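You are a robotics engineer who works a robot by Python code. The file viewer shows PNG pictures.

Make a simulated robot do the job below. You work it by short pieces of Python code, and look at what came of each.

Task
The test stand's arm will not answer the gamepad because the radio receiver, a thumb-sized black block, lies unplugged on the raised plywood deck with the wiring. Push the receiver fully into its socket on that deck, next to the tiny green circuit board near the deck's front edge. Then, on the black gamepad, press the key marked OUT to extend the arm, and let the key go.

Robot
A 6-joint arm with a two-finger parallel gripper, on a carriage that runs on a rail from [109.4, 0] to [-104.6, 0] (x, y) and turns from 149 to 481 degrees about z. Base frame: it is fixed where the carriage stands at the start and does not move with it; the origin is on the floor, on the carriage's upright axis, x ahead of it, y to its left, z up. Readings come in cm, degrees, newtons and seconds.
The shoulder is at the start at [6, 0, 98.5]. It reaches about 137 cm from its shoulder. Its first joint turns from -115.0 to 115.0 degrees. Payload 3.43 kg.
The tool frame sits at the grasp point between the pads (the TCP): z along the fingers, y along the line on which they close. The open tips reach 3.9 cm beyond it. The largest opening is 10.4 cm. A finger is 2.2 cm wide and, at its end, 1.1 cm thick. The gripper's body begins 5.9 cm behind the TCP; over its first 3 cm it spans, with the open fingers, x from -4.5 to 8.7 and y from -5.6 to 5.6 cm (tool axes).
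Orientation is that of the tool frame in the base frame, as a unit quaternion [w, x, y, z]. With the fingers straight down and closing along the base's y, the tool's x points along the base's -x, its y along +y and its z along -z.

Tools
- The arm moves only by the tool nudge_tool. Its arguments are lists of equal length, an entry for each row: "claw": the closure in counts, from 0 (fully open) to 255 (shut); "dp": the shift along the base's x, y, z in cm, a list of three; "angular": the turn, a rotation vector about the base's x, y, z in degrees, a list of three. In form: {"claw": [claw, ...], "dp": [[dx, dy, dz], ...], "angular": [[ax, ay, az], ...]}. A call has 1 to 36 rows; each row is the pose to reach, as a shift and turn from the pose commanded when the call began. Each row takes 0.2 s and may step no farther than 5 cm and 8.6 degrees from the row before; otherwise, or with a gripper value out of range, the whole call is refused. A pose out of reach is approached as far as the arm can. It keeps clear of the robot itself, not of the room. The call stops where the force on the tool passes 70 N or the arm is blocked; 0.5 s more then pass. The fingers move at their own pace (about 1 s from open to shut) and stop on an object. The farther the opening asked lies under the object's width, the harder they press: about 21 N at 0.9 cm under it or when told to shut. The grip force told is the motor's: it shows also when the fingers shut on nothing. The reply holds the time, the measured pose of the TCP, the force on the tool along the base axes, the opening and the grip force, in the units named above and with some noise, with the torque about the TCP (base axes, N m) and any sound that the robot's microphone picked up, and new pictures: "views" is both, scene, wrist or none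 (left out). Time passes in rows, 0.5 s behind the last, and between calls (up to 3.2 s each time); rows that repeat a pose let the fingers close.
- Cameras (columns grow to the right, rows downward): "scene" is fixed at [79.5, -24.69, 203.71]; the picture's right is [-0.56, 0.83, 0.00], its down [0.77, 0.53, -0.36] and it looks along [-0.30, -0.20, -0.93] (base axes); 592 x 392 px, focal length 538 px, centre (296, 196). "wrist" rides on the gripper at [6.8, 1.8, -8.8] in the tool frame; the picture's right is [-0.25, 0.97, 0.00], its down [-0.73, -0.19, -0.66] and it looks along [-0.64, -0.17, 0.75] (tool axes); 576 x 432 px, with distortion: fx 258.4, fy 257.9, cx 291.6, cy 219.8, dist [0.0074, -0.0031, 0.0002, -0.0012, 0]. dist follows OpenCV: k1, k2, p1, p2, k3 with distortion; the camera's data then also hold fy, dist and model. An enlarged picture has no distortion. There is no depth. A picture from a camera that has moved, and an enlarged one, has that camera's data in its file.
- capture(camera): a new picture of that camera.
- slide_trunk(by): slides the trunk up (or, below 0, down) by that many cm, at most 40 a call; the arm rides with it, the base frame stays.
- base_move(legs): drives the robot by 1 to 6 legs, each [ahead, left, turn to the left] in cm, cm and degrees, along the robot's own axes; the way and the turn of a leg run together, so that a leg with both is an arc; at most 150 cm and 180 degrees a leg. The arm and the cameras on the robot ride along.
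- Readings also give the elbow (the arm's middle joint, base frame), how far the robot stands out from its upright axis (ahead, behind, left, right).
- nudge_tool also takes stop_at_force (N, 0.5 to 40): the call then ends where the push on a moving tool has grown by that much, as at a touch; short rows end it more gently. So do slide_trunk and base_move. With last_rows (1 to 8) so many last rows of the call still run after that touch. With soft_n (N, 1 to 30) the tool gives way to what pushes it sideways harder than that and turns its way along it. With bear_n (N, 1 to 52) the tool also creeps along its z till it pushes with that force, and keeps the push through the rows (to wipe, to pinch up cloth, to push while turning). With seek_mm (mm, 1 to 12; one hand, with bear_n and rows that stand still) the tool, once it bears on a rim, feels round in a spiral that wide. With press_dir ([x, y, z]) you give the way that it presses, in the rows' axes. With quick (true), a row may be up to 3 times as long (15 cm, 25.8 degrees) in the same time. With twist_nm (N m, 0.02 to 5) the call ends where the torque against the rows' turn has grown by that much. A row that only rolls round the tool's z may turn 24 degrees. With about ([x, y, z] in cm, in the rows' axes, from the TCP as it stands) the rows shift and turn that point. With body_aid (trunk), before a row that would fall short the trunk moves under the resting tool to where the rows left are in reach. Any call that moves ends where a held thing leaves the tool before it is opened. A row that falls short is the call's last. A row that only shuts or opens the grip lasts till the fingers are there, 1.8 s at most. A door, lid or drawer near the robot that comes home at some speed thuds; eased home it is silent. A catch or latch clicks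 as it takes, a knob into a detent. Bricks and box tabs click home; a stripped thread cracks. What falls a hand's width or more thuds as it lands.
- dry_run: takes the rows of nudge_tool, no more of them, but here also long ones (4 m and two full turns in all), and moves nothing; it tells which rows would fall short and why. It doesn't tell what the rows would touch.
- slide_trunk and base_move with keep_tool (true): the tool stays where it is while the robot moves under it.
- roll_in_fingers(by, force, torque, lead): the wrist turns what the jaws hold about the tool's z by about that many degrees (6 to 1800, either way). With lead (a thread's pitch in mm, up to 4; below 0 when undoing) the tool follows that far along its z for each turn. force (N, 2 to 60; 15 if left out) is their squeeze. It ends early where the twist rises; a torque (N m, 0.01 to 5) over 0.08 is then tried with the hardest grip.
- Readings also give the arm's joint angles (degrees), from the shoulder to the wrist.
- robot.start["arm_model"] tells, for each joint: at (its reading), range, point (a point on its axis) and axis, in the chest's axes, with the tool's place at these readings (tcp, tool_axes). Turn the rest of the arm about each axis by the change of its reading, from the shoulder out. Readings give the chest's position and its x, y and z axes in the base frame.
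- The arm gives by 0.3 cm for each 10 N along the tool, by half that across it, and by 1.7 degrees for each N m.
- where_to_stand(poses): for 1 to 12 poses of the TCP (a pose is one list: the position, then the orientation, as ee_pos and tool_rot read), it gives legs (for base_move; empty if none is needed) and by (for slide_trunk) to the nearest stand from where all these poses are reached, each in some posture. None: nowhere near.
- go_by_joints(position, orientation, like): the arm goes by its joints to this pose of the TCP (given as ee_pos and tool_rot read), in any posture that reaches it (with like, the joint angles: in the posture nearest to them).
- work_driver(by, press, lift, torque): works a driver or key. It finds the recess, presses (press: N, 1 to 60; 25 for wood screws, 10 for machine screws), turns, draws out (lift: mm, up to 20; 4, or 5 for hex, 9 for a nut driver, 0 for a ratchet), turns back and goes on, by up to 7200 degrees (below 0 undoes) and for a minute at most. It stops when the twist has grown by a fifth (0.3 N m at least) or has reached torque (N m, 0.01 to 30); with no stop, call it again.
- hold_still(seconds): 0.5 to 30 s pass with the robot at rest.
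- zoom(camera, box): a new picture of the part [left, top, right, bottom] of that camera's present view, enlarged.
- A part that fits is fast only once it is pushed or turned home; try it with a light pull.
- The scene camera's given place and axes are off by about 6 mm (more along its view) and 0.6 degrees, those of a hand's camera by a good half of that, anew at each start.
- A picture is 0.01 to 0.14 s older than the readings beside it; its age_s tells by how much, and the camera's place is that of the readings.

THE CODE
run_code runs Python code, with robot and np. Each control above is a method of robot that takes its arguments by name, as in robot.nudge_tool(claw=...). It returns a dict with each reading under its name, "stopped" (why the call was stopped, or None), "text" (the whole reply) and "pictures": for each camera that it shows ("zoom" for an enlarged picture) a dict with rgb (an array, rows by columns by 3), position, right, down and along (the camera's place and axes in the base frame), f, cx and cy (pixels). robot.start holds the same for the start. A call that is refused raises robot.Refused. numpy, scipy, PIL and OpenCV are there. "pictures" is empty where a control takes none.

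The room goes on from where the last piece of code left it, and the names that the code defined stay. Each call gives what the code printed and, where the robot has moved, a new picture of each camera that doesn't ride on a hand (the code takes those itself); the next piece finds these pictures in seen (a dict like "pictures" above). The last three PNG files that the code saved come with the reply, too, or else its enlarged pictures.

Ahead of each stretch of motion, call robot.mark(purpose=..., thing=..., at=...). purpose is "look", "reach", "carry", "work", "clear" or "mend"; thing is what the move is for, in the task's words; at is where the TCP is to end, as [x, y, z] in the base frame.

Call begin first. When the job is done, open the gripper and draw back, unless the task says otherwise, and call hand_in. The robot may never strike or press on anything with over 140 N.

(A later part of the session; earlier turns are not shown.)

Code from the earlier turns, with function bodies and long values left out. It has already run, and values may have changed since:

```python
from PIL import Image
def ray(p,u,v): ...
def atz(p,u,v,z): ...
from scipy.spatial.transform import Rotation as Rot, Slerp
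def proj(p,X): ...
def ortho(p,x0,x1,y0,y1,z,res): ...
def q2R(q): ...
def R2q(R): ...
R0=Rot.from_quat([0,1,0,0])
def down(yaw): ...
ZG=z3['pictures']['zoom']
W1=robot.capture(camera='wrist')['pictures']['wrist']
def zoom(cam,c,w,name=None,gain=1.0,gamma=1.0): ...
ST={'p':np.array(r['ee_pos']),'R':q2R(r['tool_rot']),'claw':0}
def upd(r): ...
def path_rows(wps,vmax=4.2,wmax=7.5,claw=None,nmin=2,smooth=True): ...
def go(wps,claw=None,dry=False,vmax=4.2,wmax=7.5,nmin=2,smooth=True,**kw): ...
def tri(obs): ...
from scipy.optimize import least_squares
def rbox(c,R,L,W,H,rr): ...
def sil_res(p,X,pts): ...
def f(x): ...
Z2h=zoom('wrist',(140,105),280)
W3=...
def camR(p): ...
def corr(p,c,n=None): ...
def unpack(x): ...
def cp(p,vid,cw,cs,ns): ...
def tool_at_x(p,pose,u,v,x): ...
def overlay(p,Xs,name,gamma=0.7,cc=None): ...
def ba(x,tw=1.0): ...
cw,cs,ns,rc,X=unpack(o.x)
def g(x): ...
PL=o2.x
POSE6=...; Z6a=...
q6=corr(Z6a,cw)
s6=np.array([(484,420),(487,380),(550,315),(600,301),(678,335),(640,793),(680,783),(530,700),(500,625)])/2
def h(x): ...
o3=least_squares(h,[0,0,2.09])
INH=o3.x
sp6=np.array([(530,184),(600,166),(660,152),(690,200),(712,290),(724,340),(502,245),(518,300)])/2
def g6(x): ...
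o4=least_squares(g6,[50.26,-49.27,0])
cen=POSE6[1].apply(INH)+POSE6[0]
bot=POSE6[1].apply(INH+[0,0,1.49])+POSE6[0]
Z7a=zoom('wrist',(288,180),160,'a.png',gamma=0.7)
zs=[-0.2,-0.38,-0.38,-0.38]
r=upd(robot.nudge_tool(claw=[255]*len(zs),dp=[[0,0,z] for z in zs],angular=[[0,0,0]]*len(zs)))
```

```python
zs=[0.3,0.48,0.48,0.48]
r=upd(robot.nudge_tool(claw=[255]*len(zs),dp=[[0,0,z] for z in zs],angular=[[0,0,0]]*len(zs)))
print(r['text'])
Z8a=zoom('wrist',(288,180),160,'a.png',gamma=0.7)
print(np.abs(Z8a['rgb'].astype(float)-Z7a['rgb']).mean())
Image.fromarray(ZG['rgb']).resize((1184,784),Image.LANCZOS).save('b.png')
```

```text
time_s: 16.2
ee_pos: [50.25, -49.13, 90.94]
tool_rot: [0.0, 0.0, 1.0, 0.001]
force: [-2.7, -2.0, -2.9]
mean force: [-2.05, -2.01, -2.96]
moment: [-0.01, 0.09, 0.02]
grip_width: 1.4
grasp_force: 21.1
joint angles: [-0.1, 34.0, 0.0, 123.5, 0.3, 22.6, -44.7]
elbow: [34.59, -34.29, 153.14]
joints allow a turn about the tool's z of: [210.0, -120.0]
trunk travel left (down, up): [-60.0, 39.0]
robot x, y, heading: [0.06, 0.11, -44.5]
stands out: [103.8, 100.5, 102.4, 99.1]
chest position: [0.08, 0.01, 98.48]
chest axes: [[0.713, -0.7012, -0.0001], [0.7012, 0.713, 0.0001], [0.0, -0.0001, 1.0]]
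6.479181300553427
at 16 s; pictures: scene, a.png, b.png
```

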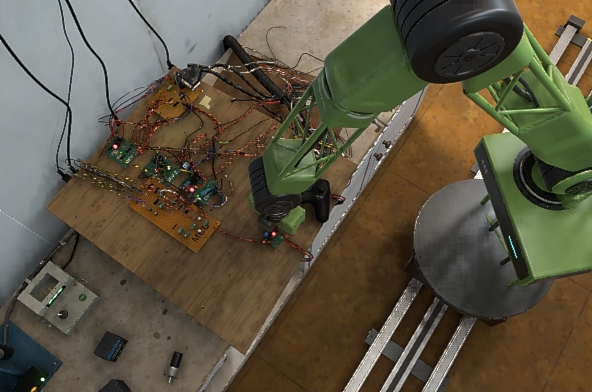

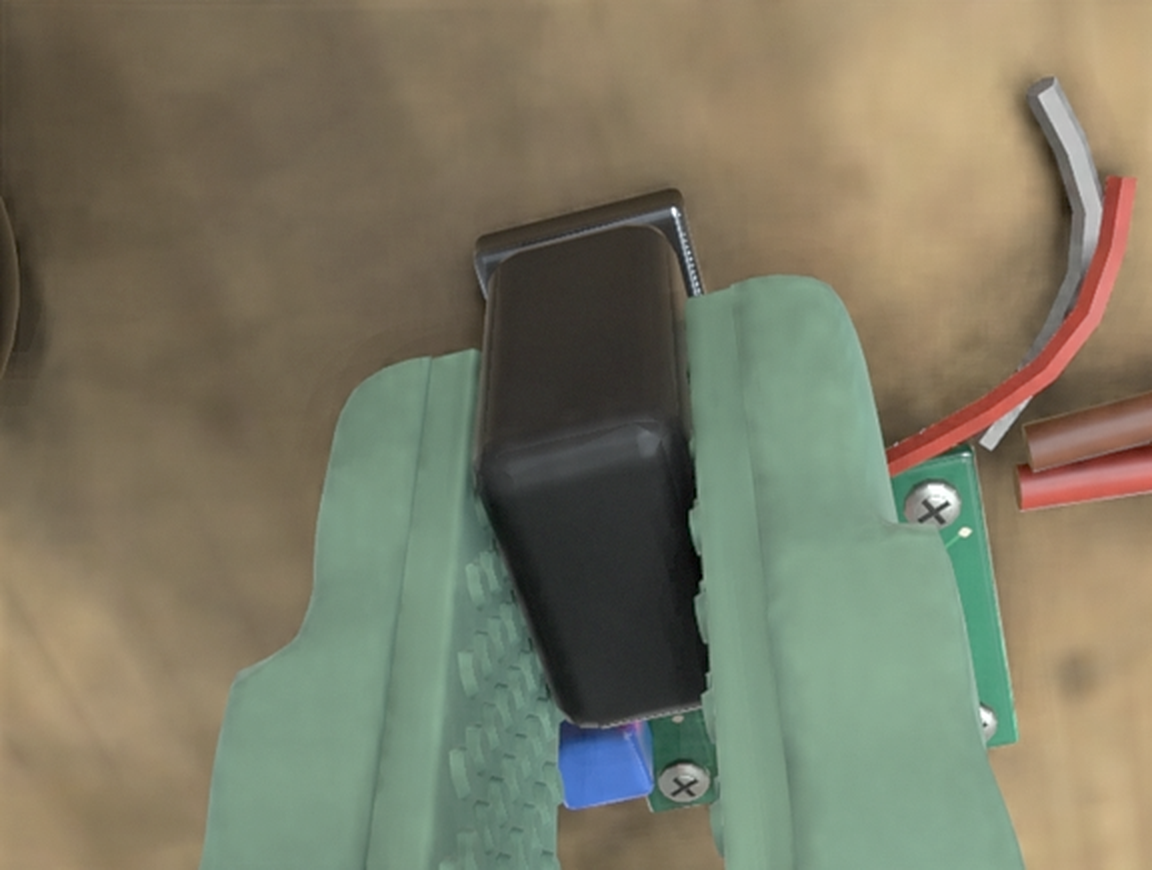

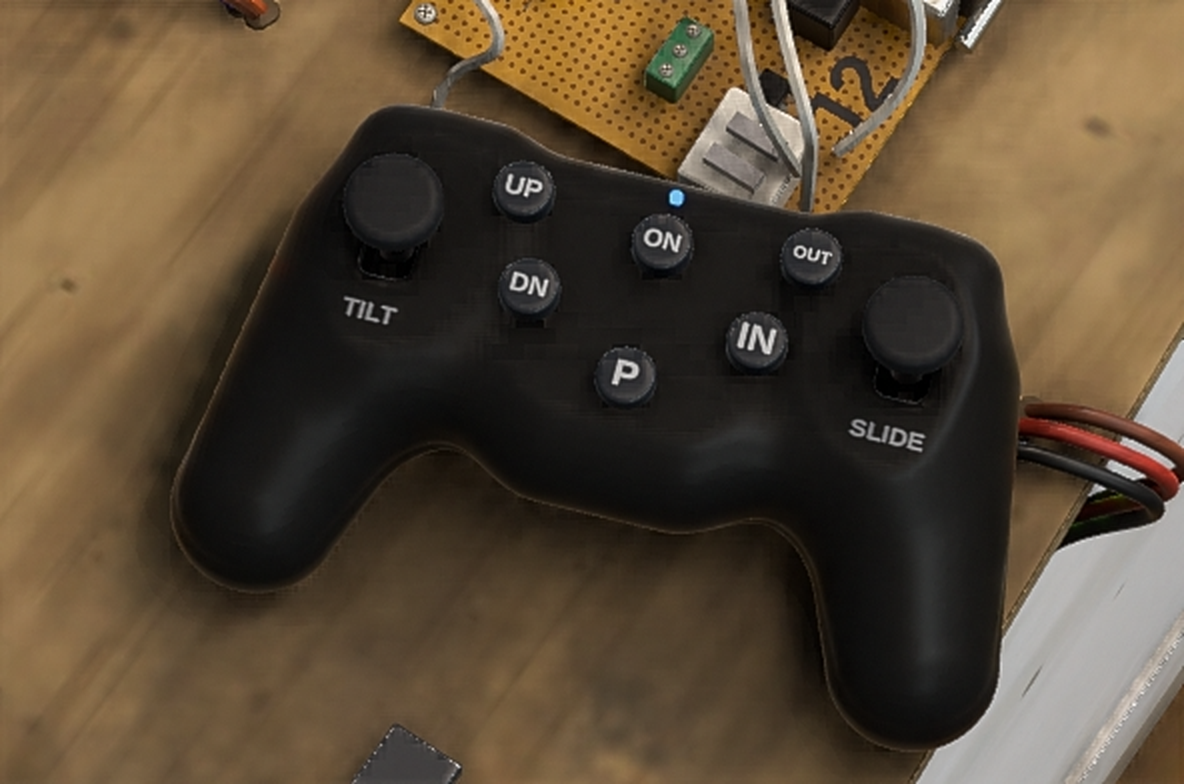

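```python
qG=corr(ZG,cs)
K={k:atz(qG,u/2,v/2,91.5) for k,(u,v) in dict(UP=(524,187),DN=(529,286),ON=(662,241),P=(625,373),OUT=(812,255),IN=(757,340)).items()}
for k,v in K.items(): print(k,v.round(2))
st,e=tri([(qG,393/2,199/2),(cp(Z2h,2,cw,cs,ns),798/2,314/2)]); print('tilt stick top',st,e)
K['SLIDE']=atz(qG,913/2,324/2,st[2]); print('slide',K['SLIDE'].round(2),'r',np.linalg.norm(atz(qG,963/2,324/2,st[2])-K['SLIDE']),'key r',np.linalg.norm(atz(qG,843/2,255/2,91.5)-K['OUT']))
for k in('IN','ON','SLIDE'):
    d=K[k]-K['OUT']; print(k,np.hypot(*d[:2]).round(2),np.degrees(np.arctan2(d[1],d[0])).round(0))
D0=zoom('scene',(50,358),100,'a.png')
D0b=zoom('scene',(32,376),46,'b.png')
```

```text
UP [ 40.22 -53.2   91.5 ]
DN [ 41.83 -51.97  91.5 ]
ON [ 39.67 -50.43  91.5 ]
P [ 42.27 -49.5   91.5 ]
OUT [ 38.32 -47.94  91.5 ]
IN [ 40.33 -47.84  91.5 ]
tilt stick top [ 42.08 -54.86  92.26] [0.03, 0.03]
slide [ 38.7  -45.47  92.26] r 0.9284661614857913 key r 0.5820819444183473
IN 2.02 3.0
ON 2.83 -62.0
SLIDE 2.5 81.0
at 16 s; pictures: a.png, b.png
```

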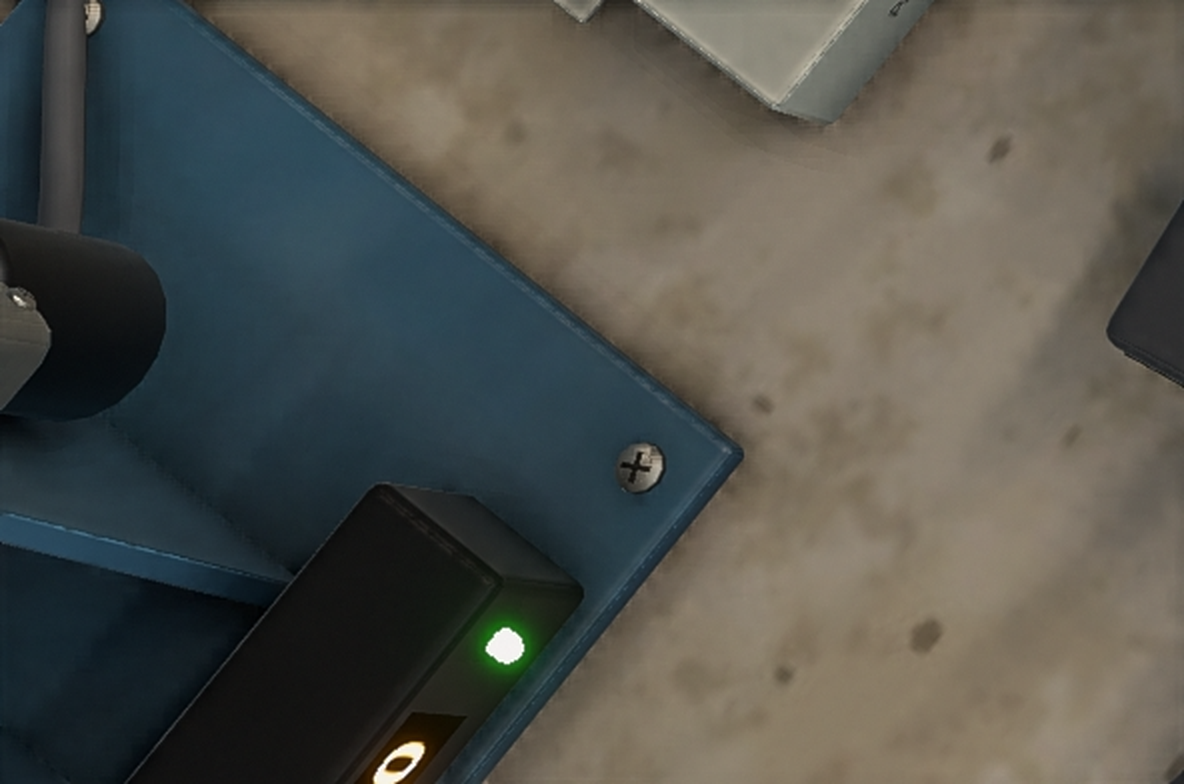

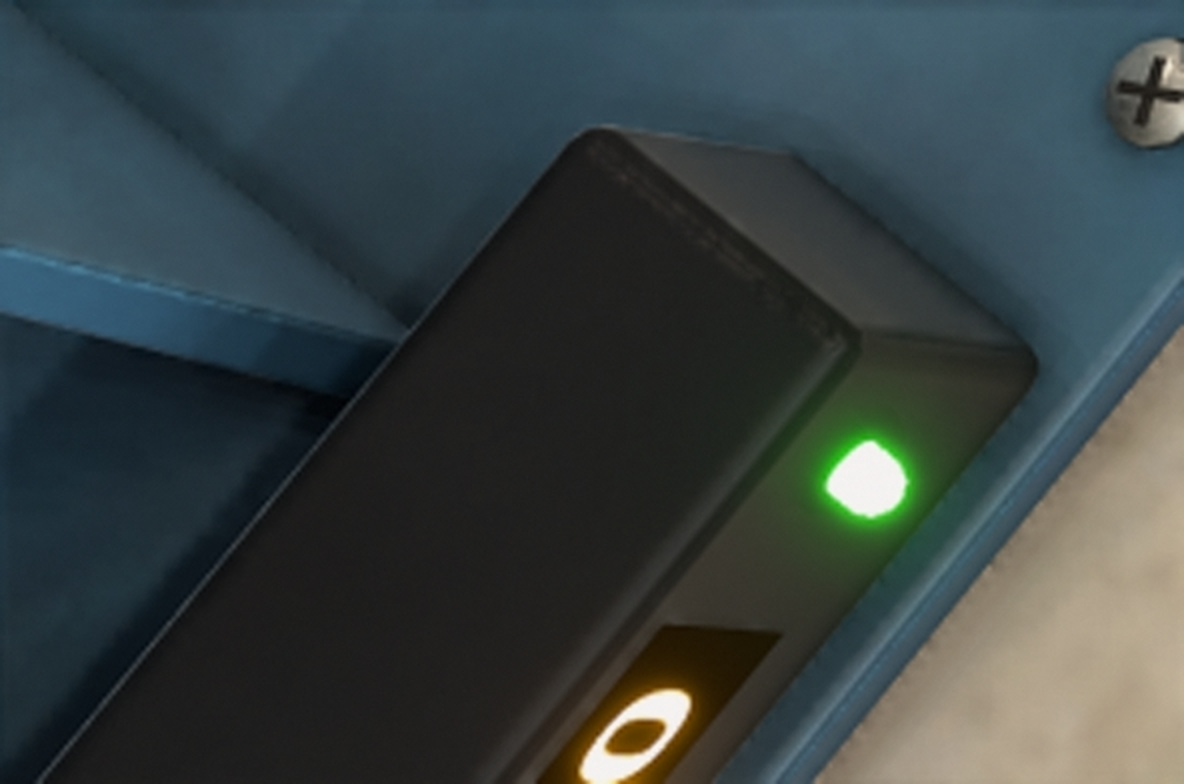

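```python
KT=np.array([38.32+0.05-0.4,-47.94+0.08-0.3,96.6])
p0=ST['p']+[0,0,0.1]
way=[(p0,190),(p0+[0,0,1.2],190),(p0+[0,0,3.4],190),(p0+[-1.3,0.1,5.4],200),(p0+[-4.3,0.35,6.3],235),(p0+[-7.8,0.6,6.4],255),(p0+[-10.7,0.85,6.1],255),(KT+[0.3,0,0.15],255),(KT,255)]
rows=dict(claw=[c for _,c in way],dp=[(p-p0).round(3).tolist() for p,_ in way],angular=[[0,0,0]]*len(way))
d=robot.dry_run(**rows)['text']; print(d)
if 'every row' in d:
    robot.mark(purpose='reach',thing='OUT key on the gamepad (after letting the receiver go)',at=KT.round(2).tolist())
    r=upd(robot.nudge_tool(**rows,views='wrist')); ST['claw']=255; print(r['text'])
    W9=r['pictures']['wrist']; POSE9=(ST['p'].copy(),ST['R'])
    Image.fromarray(W9['rgb']).resize((1152,864),Image.LANCZOS).save('w9.png')
    Z9a=zoom('wrist',(288,175),200,'a.png',gamma=0.7)
    Z9s=zoom('scene',(285,215),110,'c.png',gamma=0.7)
```

```text
every row is in reach
time_s: 18.7
ee_pos: [38.01, -48.09, 96.61]
tool_rot: [0.0, -0.001, 1.0, 0.001]
force: [0.0, -0.2, -0.1]
moment: [0.01, 0.03, 0.01]
grip_width: 0.0
grasp_force: 20.0
joint angles: [8.1, 25.2, 0.0, 132.5, 0.3, 22.3, -53.0]
elbow: [24.86, -31.13, 158.79]
joints allow a turn about the tool's z of: [220.0, -120.0]
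trunk travel left (down, up): [-60.0, 39.0]
robot x, y, heading: [0.06, 0.11, -44.5]
stands out: [103.8, 100.5, 102.4, 99.1]
chest position: [0.09, 0.02, 98.49]
chest axes: [[0.713, -0.7011, 0.0], [0.7011, 0.713, 0.0], [0.0, 0.0, 1.0]]
at 19 s; pictures: scene, w9.png, a.png, c.png
```

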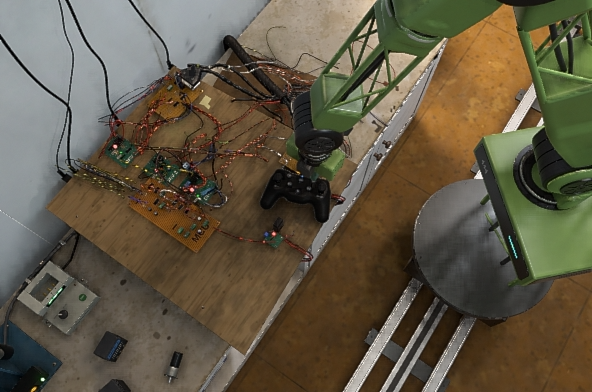

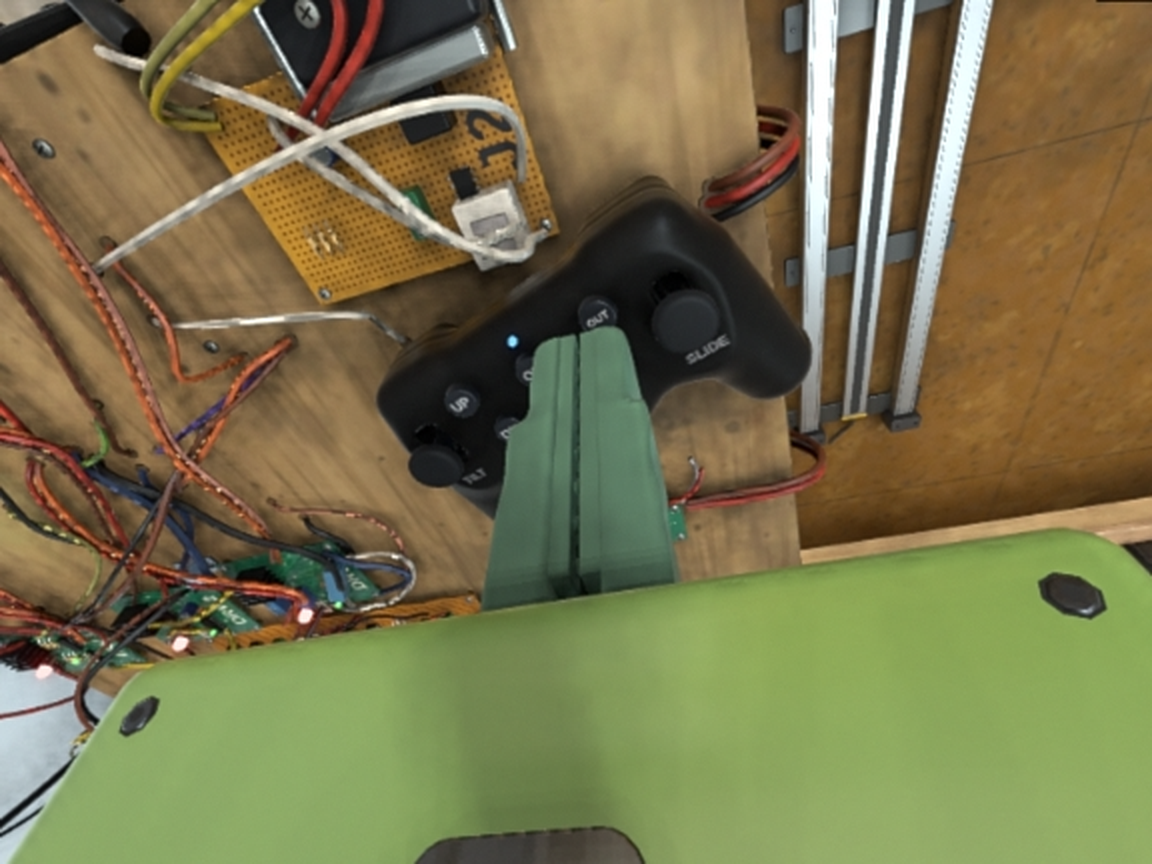

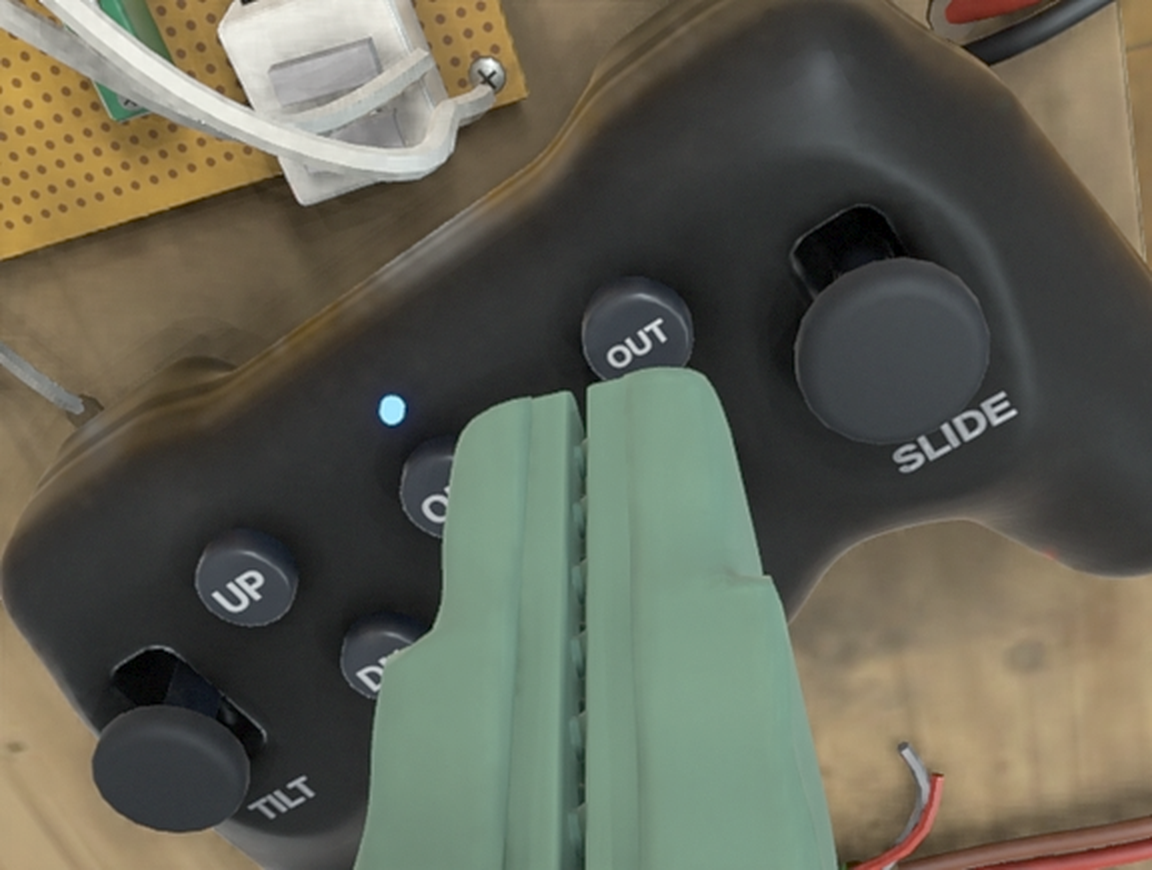

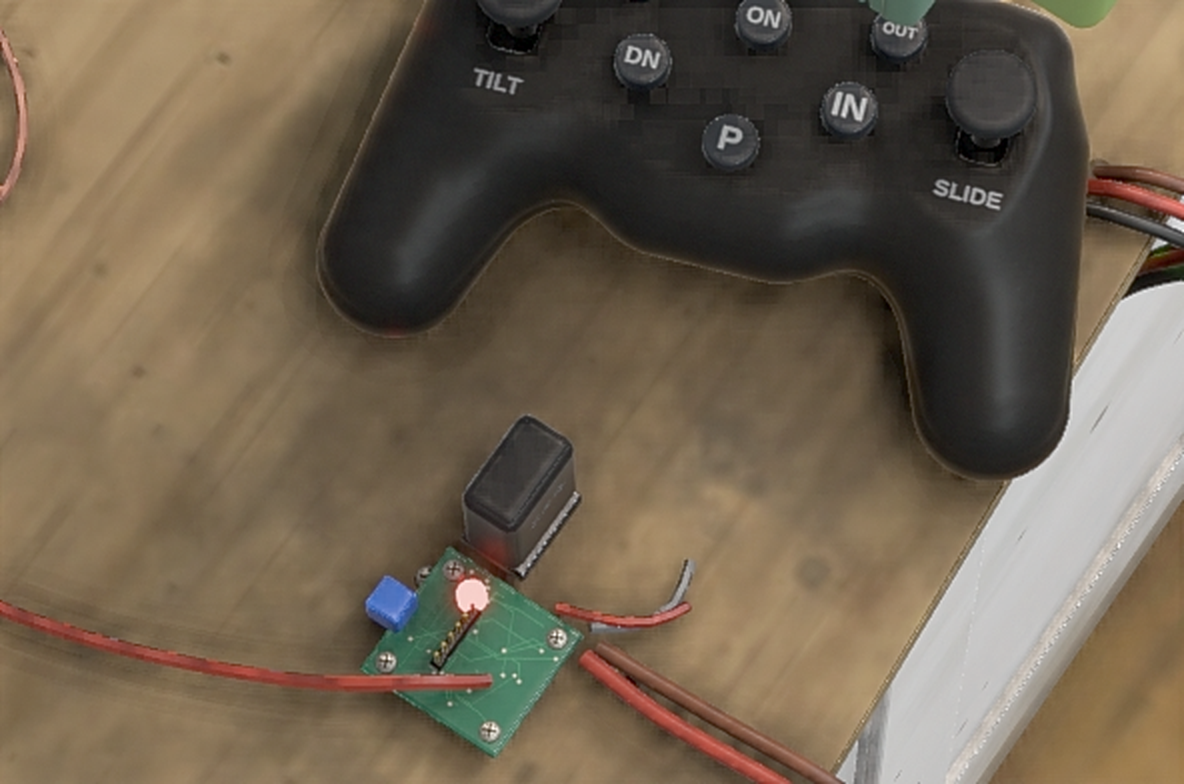

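```python
q9=corr(Z9a,cw); q2h=cp(Z2h,2,cw,cs,ns)
print('UP w-w',tri([(q9,239/2,590/2),(q2h,392,66)]),'UP w-s',tri([(q9,239/2,590/2),(qG,262,93.5)]))
print('OUT',tri([(q9,637/2,344/2),(qG,406,127.5)]))
print('SLIDE top',tri([(q9,893/2,362/2),(qG,913/2,324/2)]))
print('LED',tri([(q9,392/2,410/2),(qG,677/2,198/2)]))
print('OUT at 91.5',atz(q9,637/2,344/2,91.5).round(2))
print('tips',tool_at_x(Z9a,POSE9,572/2,391/2,1.0),tool_at_x(Z9a,POSE9,587/2,386/2,1.0),tool_at_x(Z9a,POSE9,710/2,378/2,0.95),tool_at_x(Z9a,POSE9,462/2,428/2,0.95),'step',tool_at_x(Z9a,POSE9,770/2,577/2,1.05))
# wires near the hand
print('wire apex',tri([(q9,420/2,168/2),(qG,806/2,205/2)]))
```

```text
UP w-w (array([ 40.22, -53.2 ,  91.56]), [0.0, 0.0]) UP w-s (array([ 40.23, -53.2 ,  91.55]), [0.01, 0.01])
OUT (array([ 38.34, -47.93,  91.56]), [0.0, 0.0])
SLIDE top (array([ 38.75, -45.46,  92.38]), [0.01, 0.01])
LED (array([ 38.65, -50.78,  91.13]), [0.0, 0.0])
OUT at 91.5 [ 38.37 -47.94  91.5 ]
tips [ 1.   -0.15  1.92] [ 1.   -0.02  1.95] [0.95 0.99 1.7 ] [ 0.95 -1.11  1.83] step [ 1.05  1.23 -1.2 ]
wire apex (array([ 36.72, -49.5 ,  89.44]), [0.45, 0.45])
at 19 s; pictures: none, as the robot has not moved
```

```python
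robot.mark(purpose='work',thing='OUT key on the gamepad',at=[37.96,-48.2,93.25])
dz=93.9-ST['p'][2]
r=upd(robot.nudge_tool(claw=[255]*3,dp=[[-0.03,-0.06,dz*0.45],[-0.05,-0.11,dz*0.85],[-0.05,-0.11,dz]],angular=[[0,0,0]]*3)); print(r['ee_pos'],r['force'],r['stopped'])
if abs(r['force'][2])<2:
    n=6
    r=upd(robot.nudge_tool(claw=[255]*n,dp=[[0,0,0]]*n,angular=[[0,0,0]]*n,bear_n=5)); print(r['text'])
D1=zoom('scene',(32,376),46,'b.png')
Z10=zoom('wrist',(288,190),200,'a.png',gamma=0.7)
D2=zoom('scene',(50,358),100,'c.png')
```

```text
[37.89, -48.41, 94.1] [0.2, -0.6, -1.1] None
time_s: 21.0
ee_pos: [37.9, -48.28, 93.63]
tool_rot: [0.0, 0.0, 1.0, 0.001]
force: [-0.1, 0.1, 7.2]
mean force: [-0.27, -0.17, 1.95]
moment: [0.02, -0.02, -0.02]
grip_width: 0.0
grasp_force: 15.6
joint angles: [8.1, 28.0, 0.0, 133.5, 0.4, 18.4, -53.1]
elbow: [26.48, -33.29, 157.32]
joints allow a turn about the tool's z of: [220.0, -120.0]
trunk travel left (down, up): [-60.0, 39.0]
robot x, y, heading: [0.06, 0.11, -44.5]
stands out: [103.8, 100.5, 102.4, 99.1]
chest position: [0.07, 0.03, 98.5]
chest axes: [[0.713, -0.7012, 0.0002], [0.7012, 0.713, 0.0], [-0.0001, 0.0002, 1.0]]
heard: click
at 24 s; pictures: scene, b.png, a.png, c.png
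```

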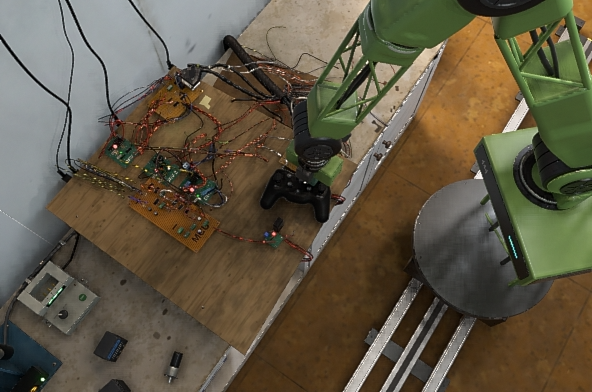

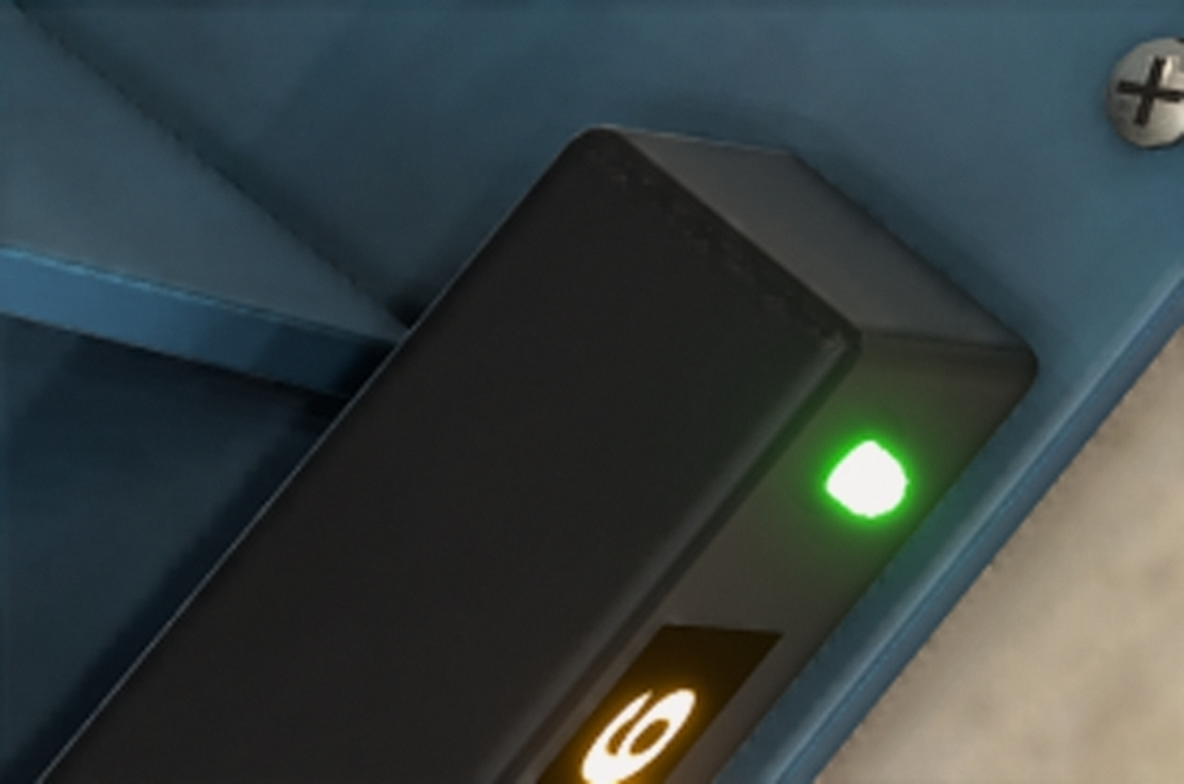

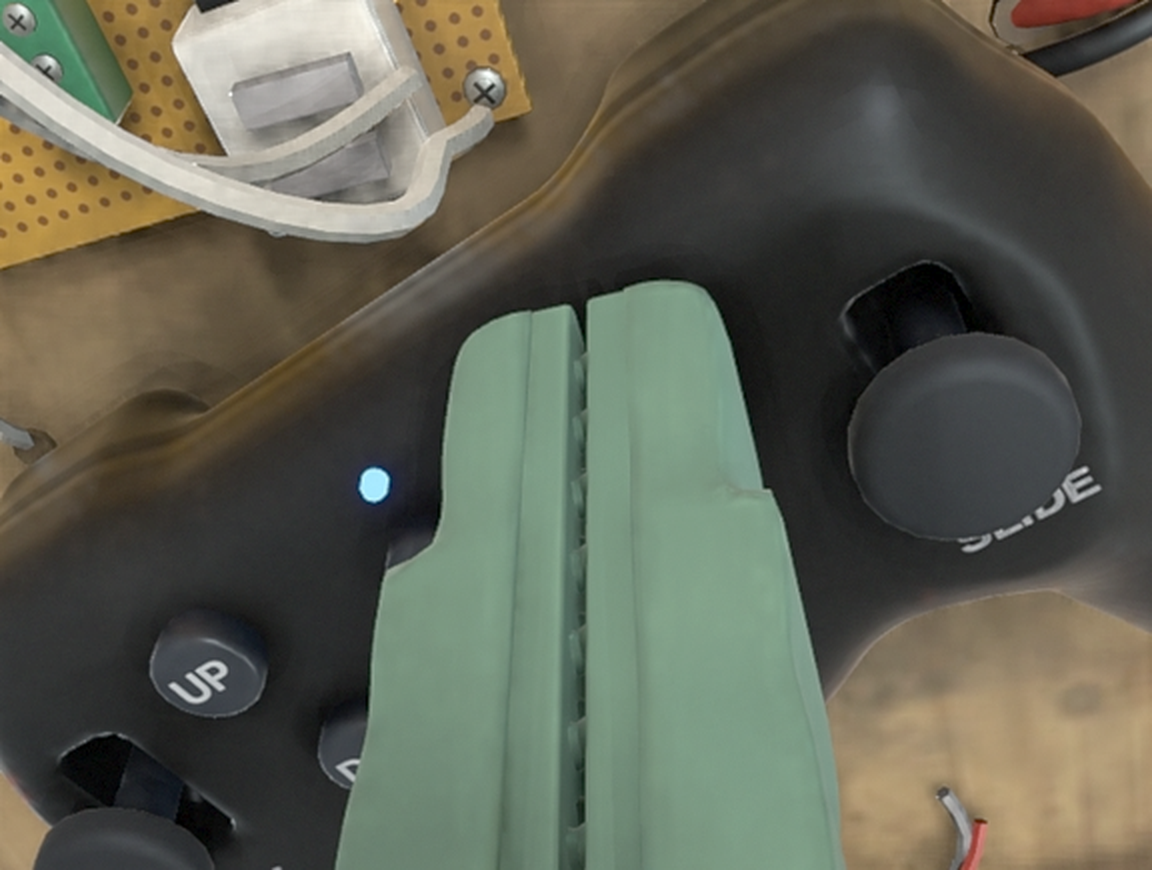

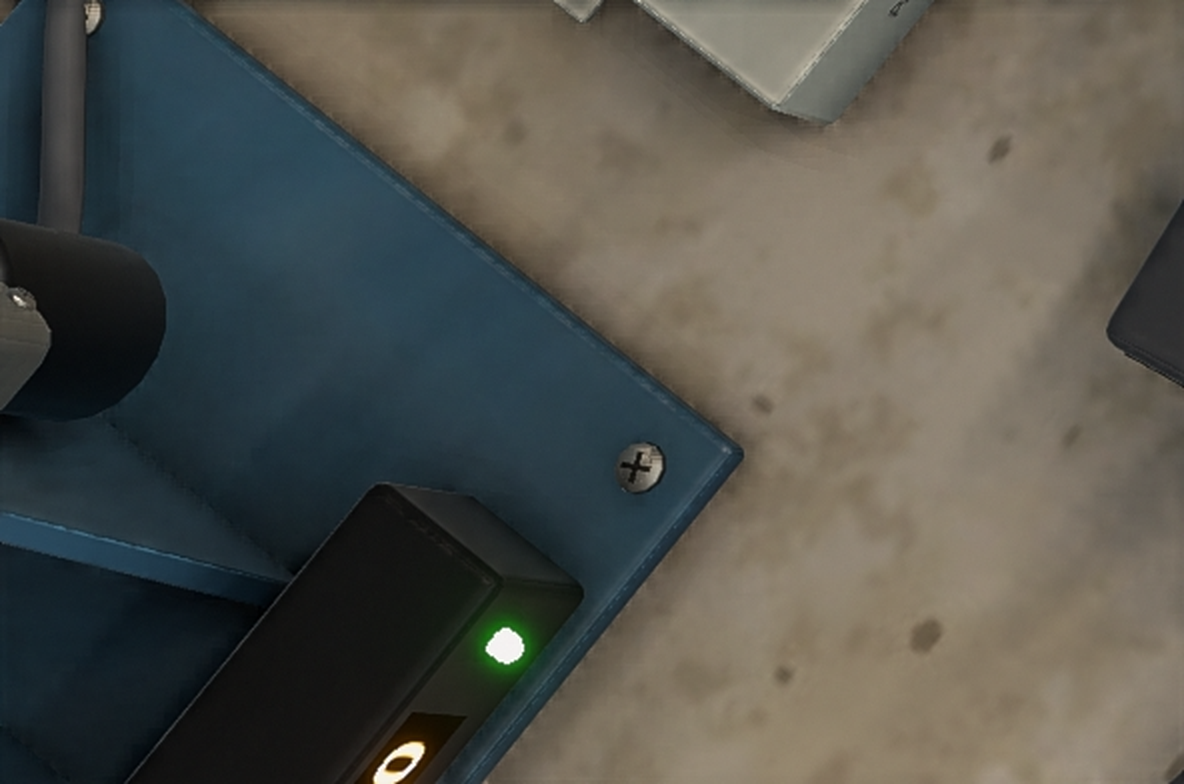

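```python
ims=[]
for i in range(5):
    t=robot.zoom(camera='scene',box=[20,376,44,392]); ims.append(t['pictures']['zoom']['rgb'][::2,::2]); print(t['text'][:60].replace('\n',' | '))
Image.fromarray(np.hstack(ims)).save('a.png')
```

```text
16.00 times; it has an f, cx and cy of its own
16.00 times; it has an f, cx and cy of its own
16.00 times; it has an f, cx and cy of its own
16.00 times; it has an f, cx and cy of its own
16.00 times; it has an f, cx and cy of its own
at 27 s; pictures: a.png
```

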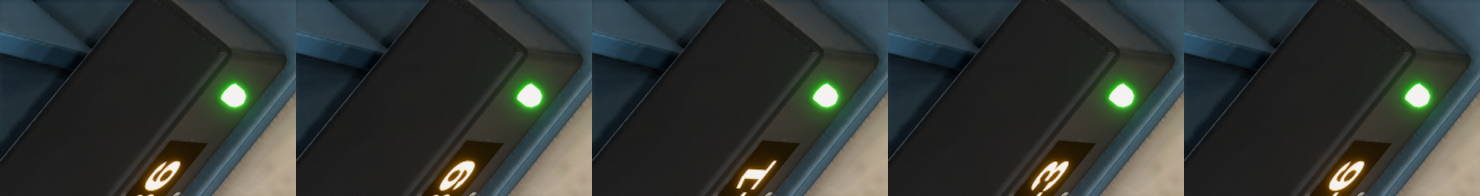

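```python
ims=[]; prev=None; same=0
for i in range(30):
    t=robot.zoom(camera='scene',box=[20,376,44,392]); im=t['pictures']['zoom']['rgb']; ims.append(im[::4,::4])
    m=im[300:,250:430].astype(float).mean(2)>170
    if prev is not None:
        df=(m^prev).sum(); same=same+1 if df<250 else 0
        print(df,end=' ')
    prev=m
    if same>=4: break
while len(ims)%6: ims.append(np.zeros_like(ims[0]))
Image.fromarray(np.vstack([np.hstack(ims[i:i+6]) for i in range(0,len(ims),6)])).save('a.png')
```

```text
1037 1186 596 616 1036 1187 1361 1574 792 694 602 634 1038 1192 1357 1324 12 7 9 12
at 35 s; pictures: a.png
```

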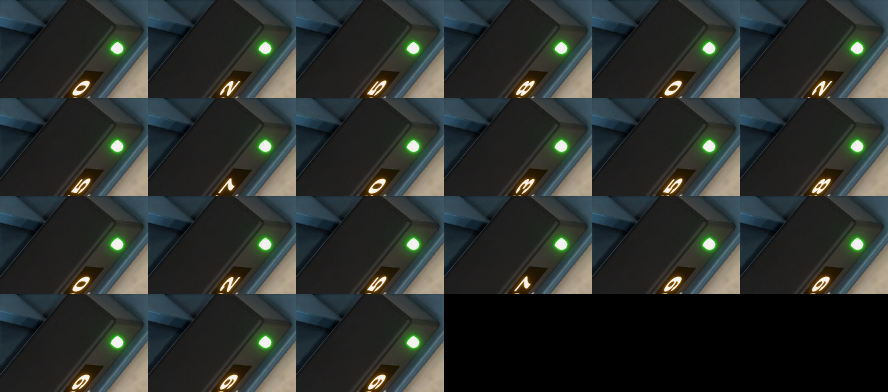

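```python
disp,e=tri([(corr(W1,cw),685/2,438/2),(corr(W3,cw),1030/2,411/2)]); print(disp,e)
T=np.array([42,-45,109.]); Rt=Rot.from_euler('z',-12,degrees=True)*Rot.from_euler('y',-17,degrees=True)*R0
pc=dict(W9); rel=Rt*POSE9[1].inv(); pc['position']=T+rel.apply(np.array(W9['position'])-POSE9[0])
for k in('right','down','along'): pc[k]=rel.apply(W9[k])
print(proj(pc,disp))
wp=[(ST['p']+[0,0,4.5],down(0)),(T,Rt)]
rows=path_rows(wp,vmax=3.5,wmax=6)
n=len(rows['dp']); z=np.array(rows['dp'])[:,2]
rows['claw']=[int(round(c)) for c in np.interp(z,[4.5,12],[255,0])]
print(rows); d=robot.dry_run(**rows)['text']; print(d)
if 'every row' in d:
    robot.mark(purpose='clear',thing='OUT key on the gamepad',at=T.tolist())
    r=upd(robot.nudge_tool(**rows,views='wrist')); ST['claw']=0; print(r['text'])
    W11=r['pictures']['wrist']
    Image.fromarray(W11['rgb']).resize((1152,864),Image.LANCZOS).save('w11.png')
    _=zoom('wrist',proj(corr(W11,cw),disp)[0],70,'a.png')
    _=zoom('scene',(285,210),130,'c.png',gamma=0.8)
```

```text
[112.15 -75.66  72.75] [0.02, 0.02]
[[293.47887461 246.13006209]]
{'claw': [255, 255, 185, 93, 3, 0, 0], 'dp': [[0.0, 0.0, 1.481], [0.156, 0.124, 3.821], [0.827, 0.661, 6.548], [1.8, 1.44, 9.273], [2.792, 2.233, 11.901], [3.599, 2.879, 14.042], [4.1, 3.28, 15.37]], 'angular': [[-0.031, 0.0, 0.0], [-0.096, 0.0, 0.0], [-0.452, -3.212, -2.264], [-0.896, -7.431, -5.237], [-1.339, -11.651, -8.211], [-1.716, -15.238, -10.739], [-1.894, -16.926, -11.929]]}
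every row is in reach
time_s: 36.6
ee_pos: [42.1, -45.07, 108.8]
tool_rot: [0.147, 0.104, 0.984, -0.014]
force: [-0.3, -0.3, -0.6]
moment: [0.0, 0.0, 0.02]
grip_width: 10.39
grasp_force: 0.0
joint angles: [6.8, 13.5, 0.0, 131.6, 27.3, 24.0, -63.2]
elbow: [17.06, -20.28, 164.45]
joints allow a turn about the tool's z of: [230.0, -110.0]
trunk travel left (down, up): [-60.0, 39.0]
robot x, y, heading: [0.07, 0.11, -44.5]
stands out: [103.8, 100.5, 102.4, 99.1]
chest position: [0.09, -0.0, 98.49]
chest axes: [[0.713, -0.7012, -0.0002], [0.7012, 0.713, 0.0001], [0.0, -0.0002, 1.0]]
at 37 s; pictures: scene, w11.png, a.png, c.png
```

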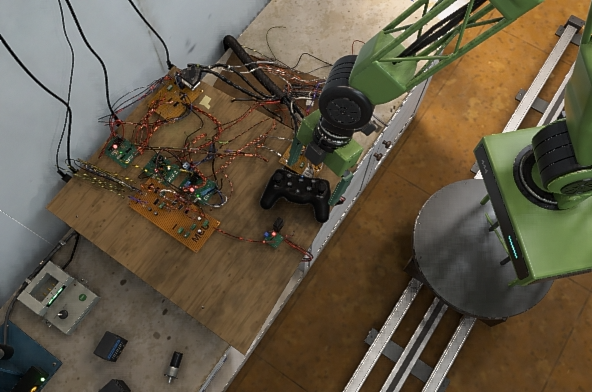

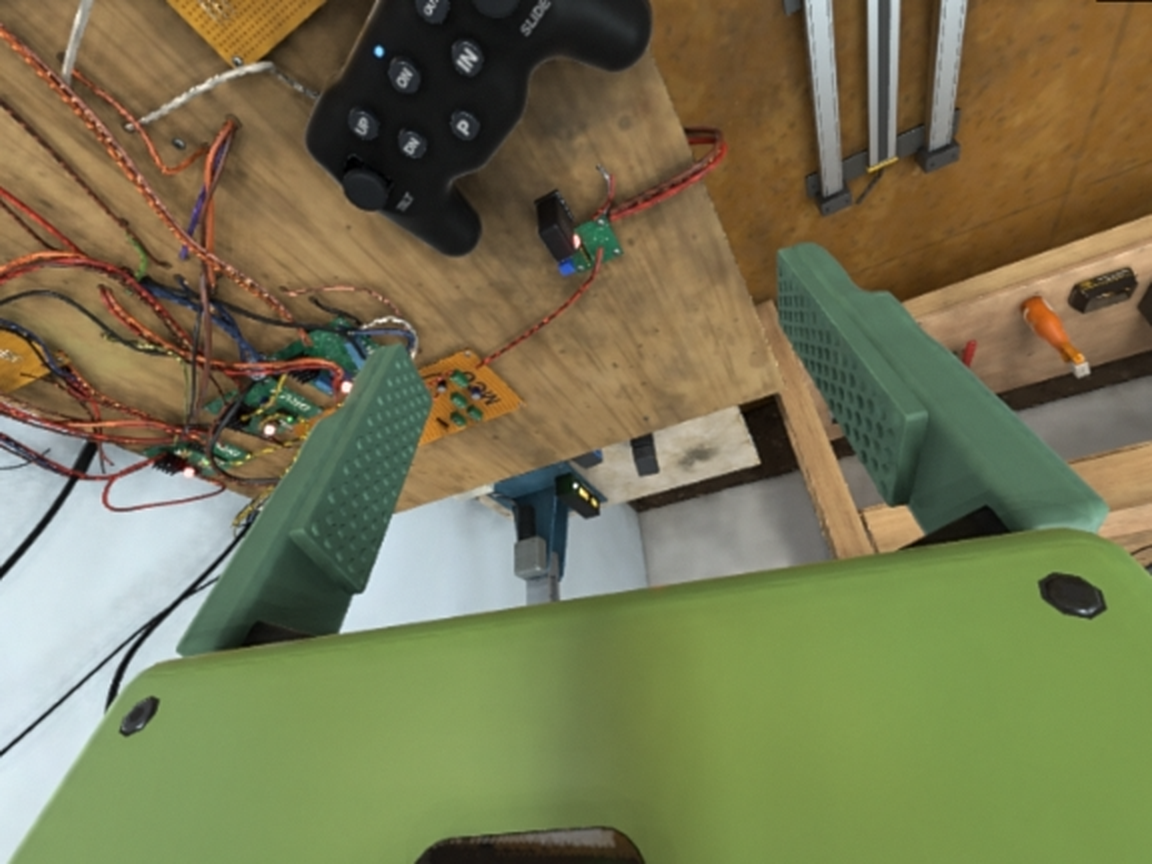

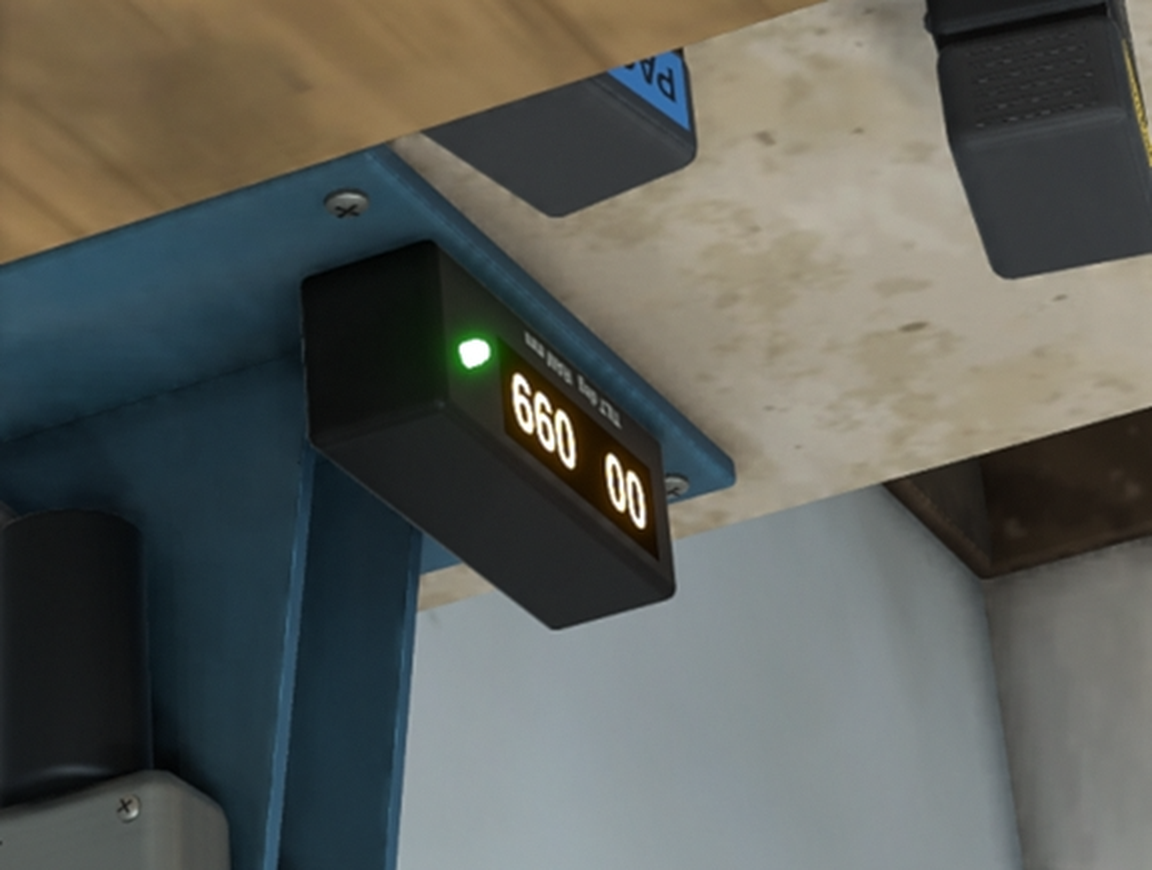

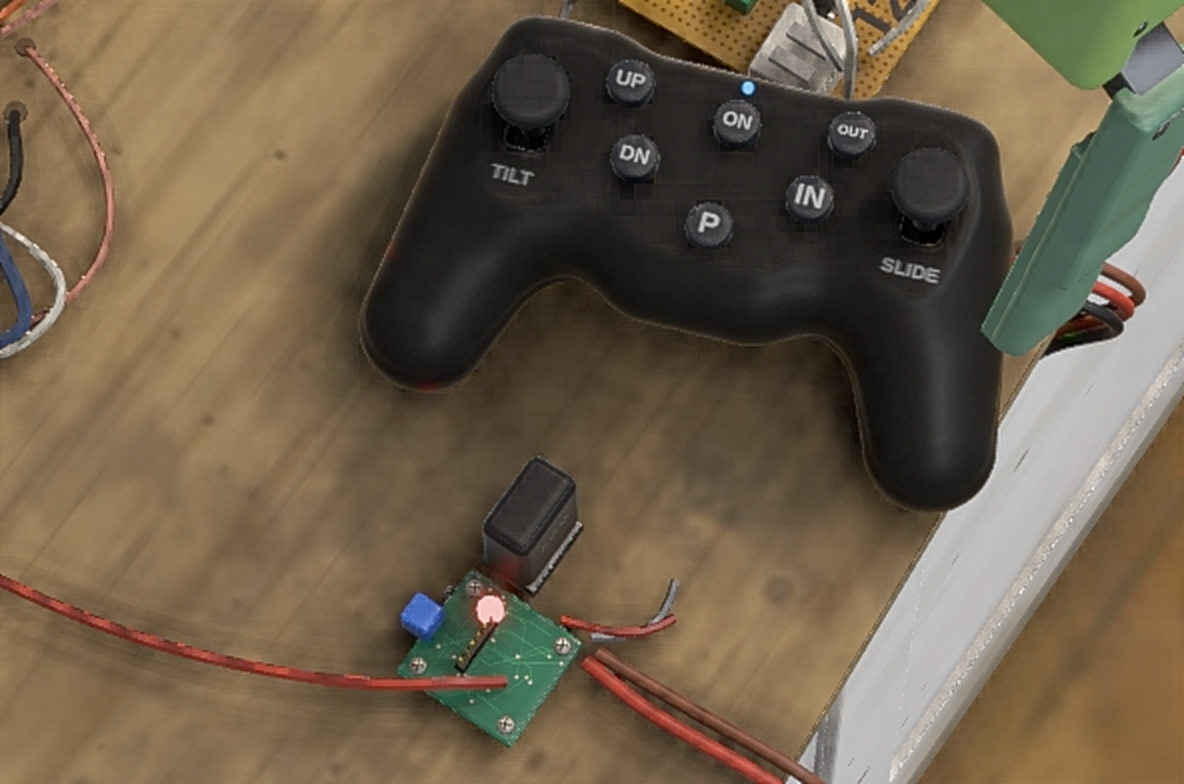

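Request:
hand_in()

```text
Handed in.
```

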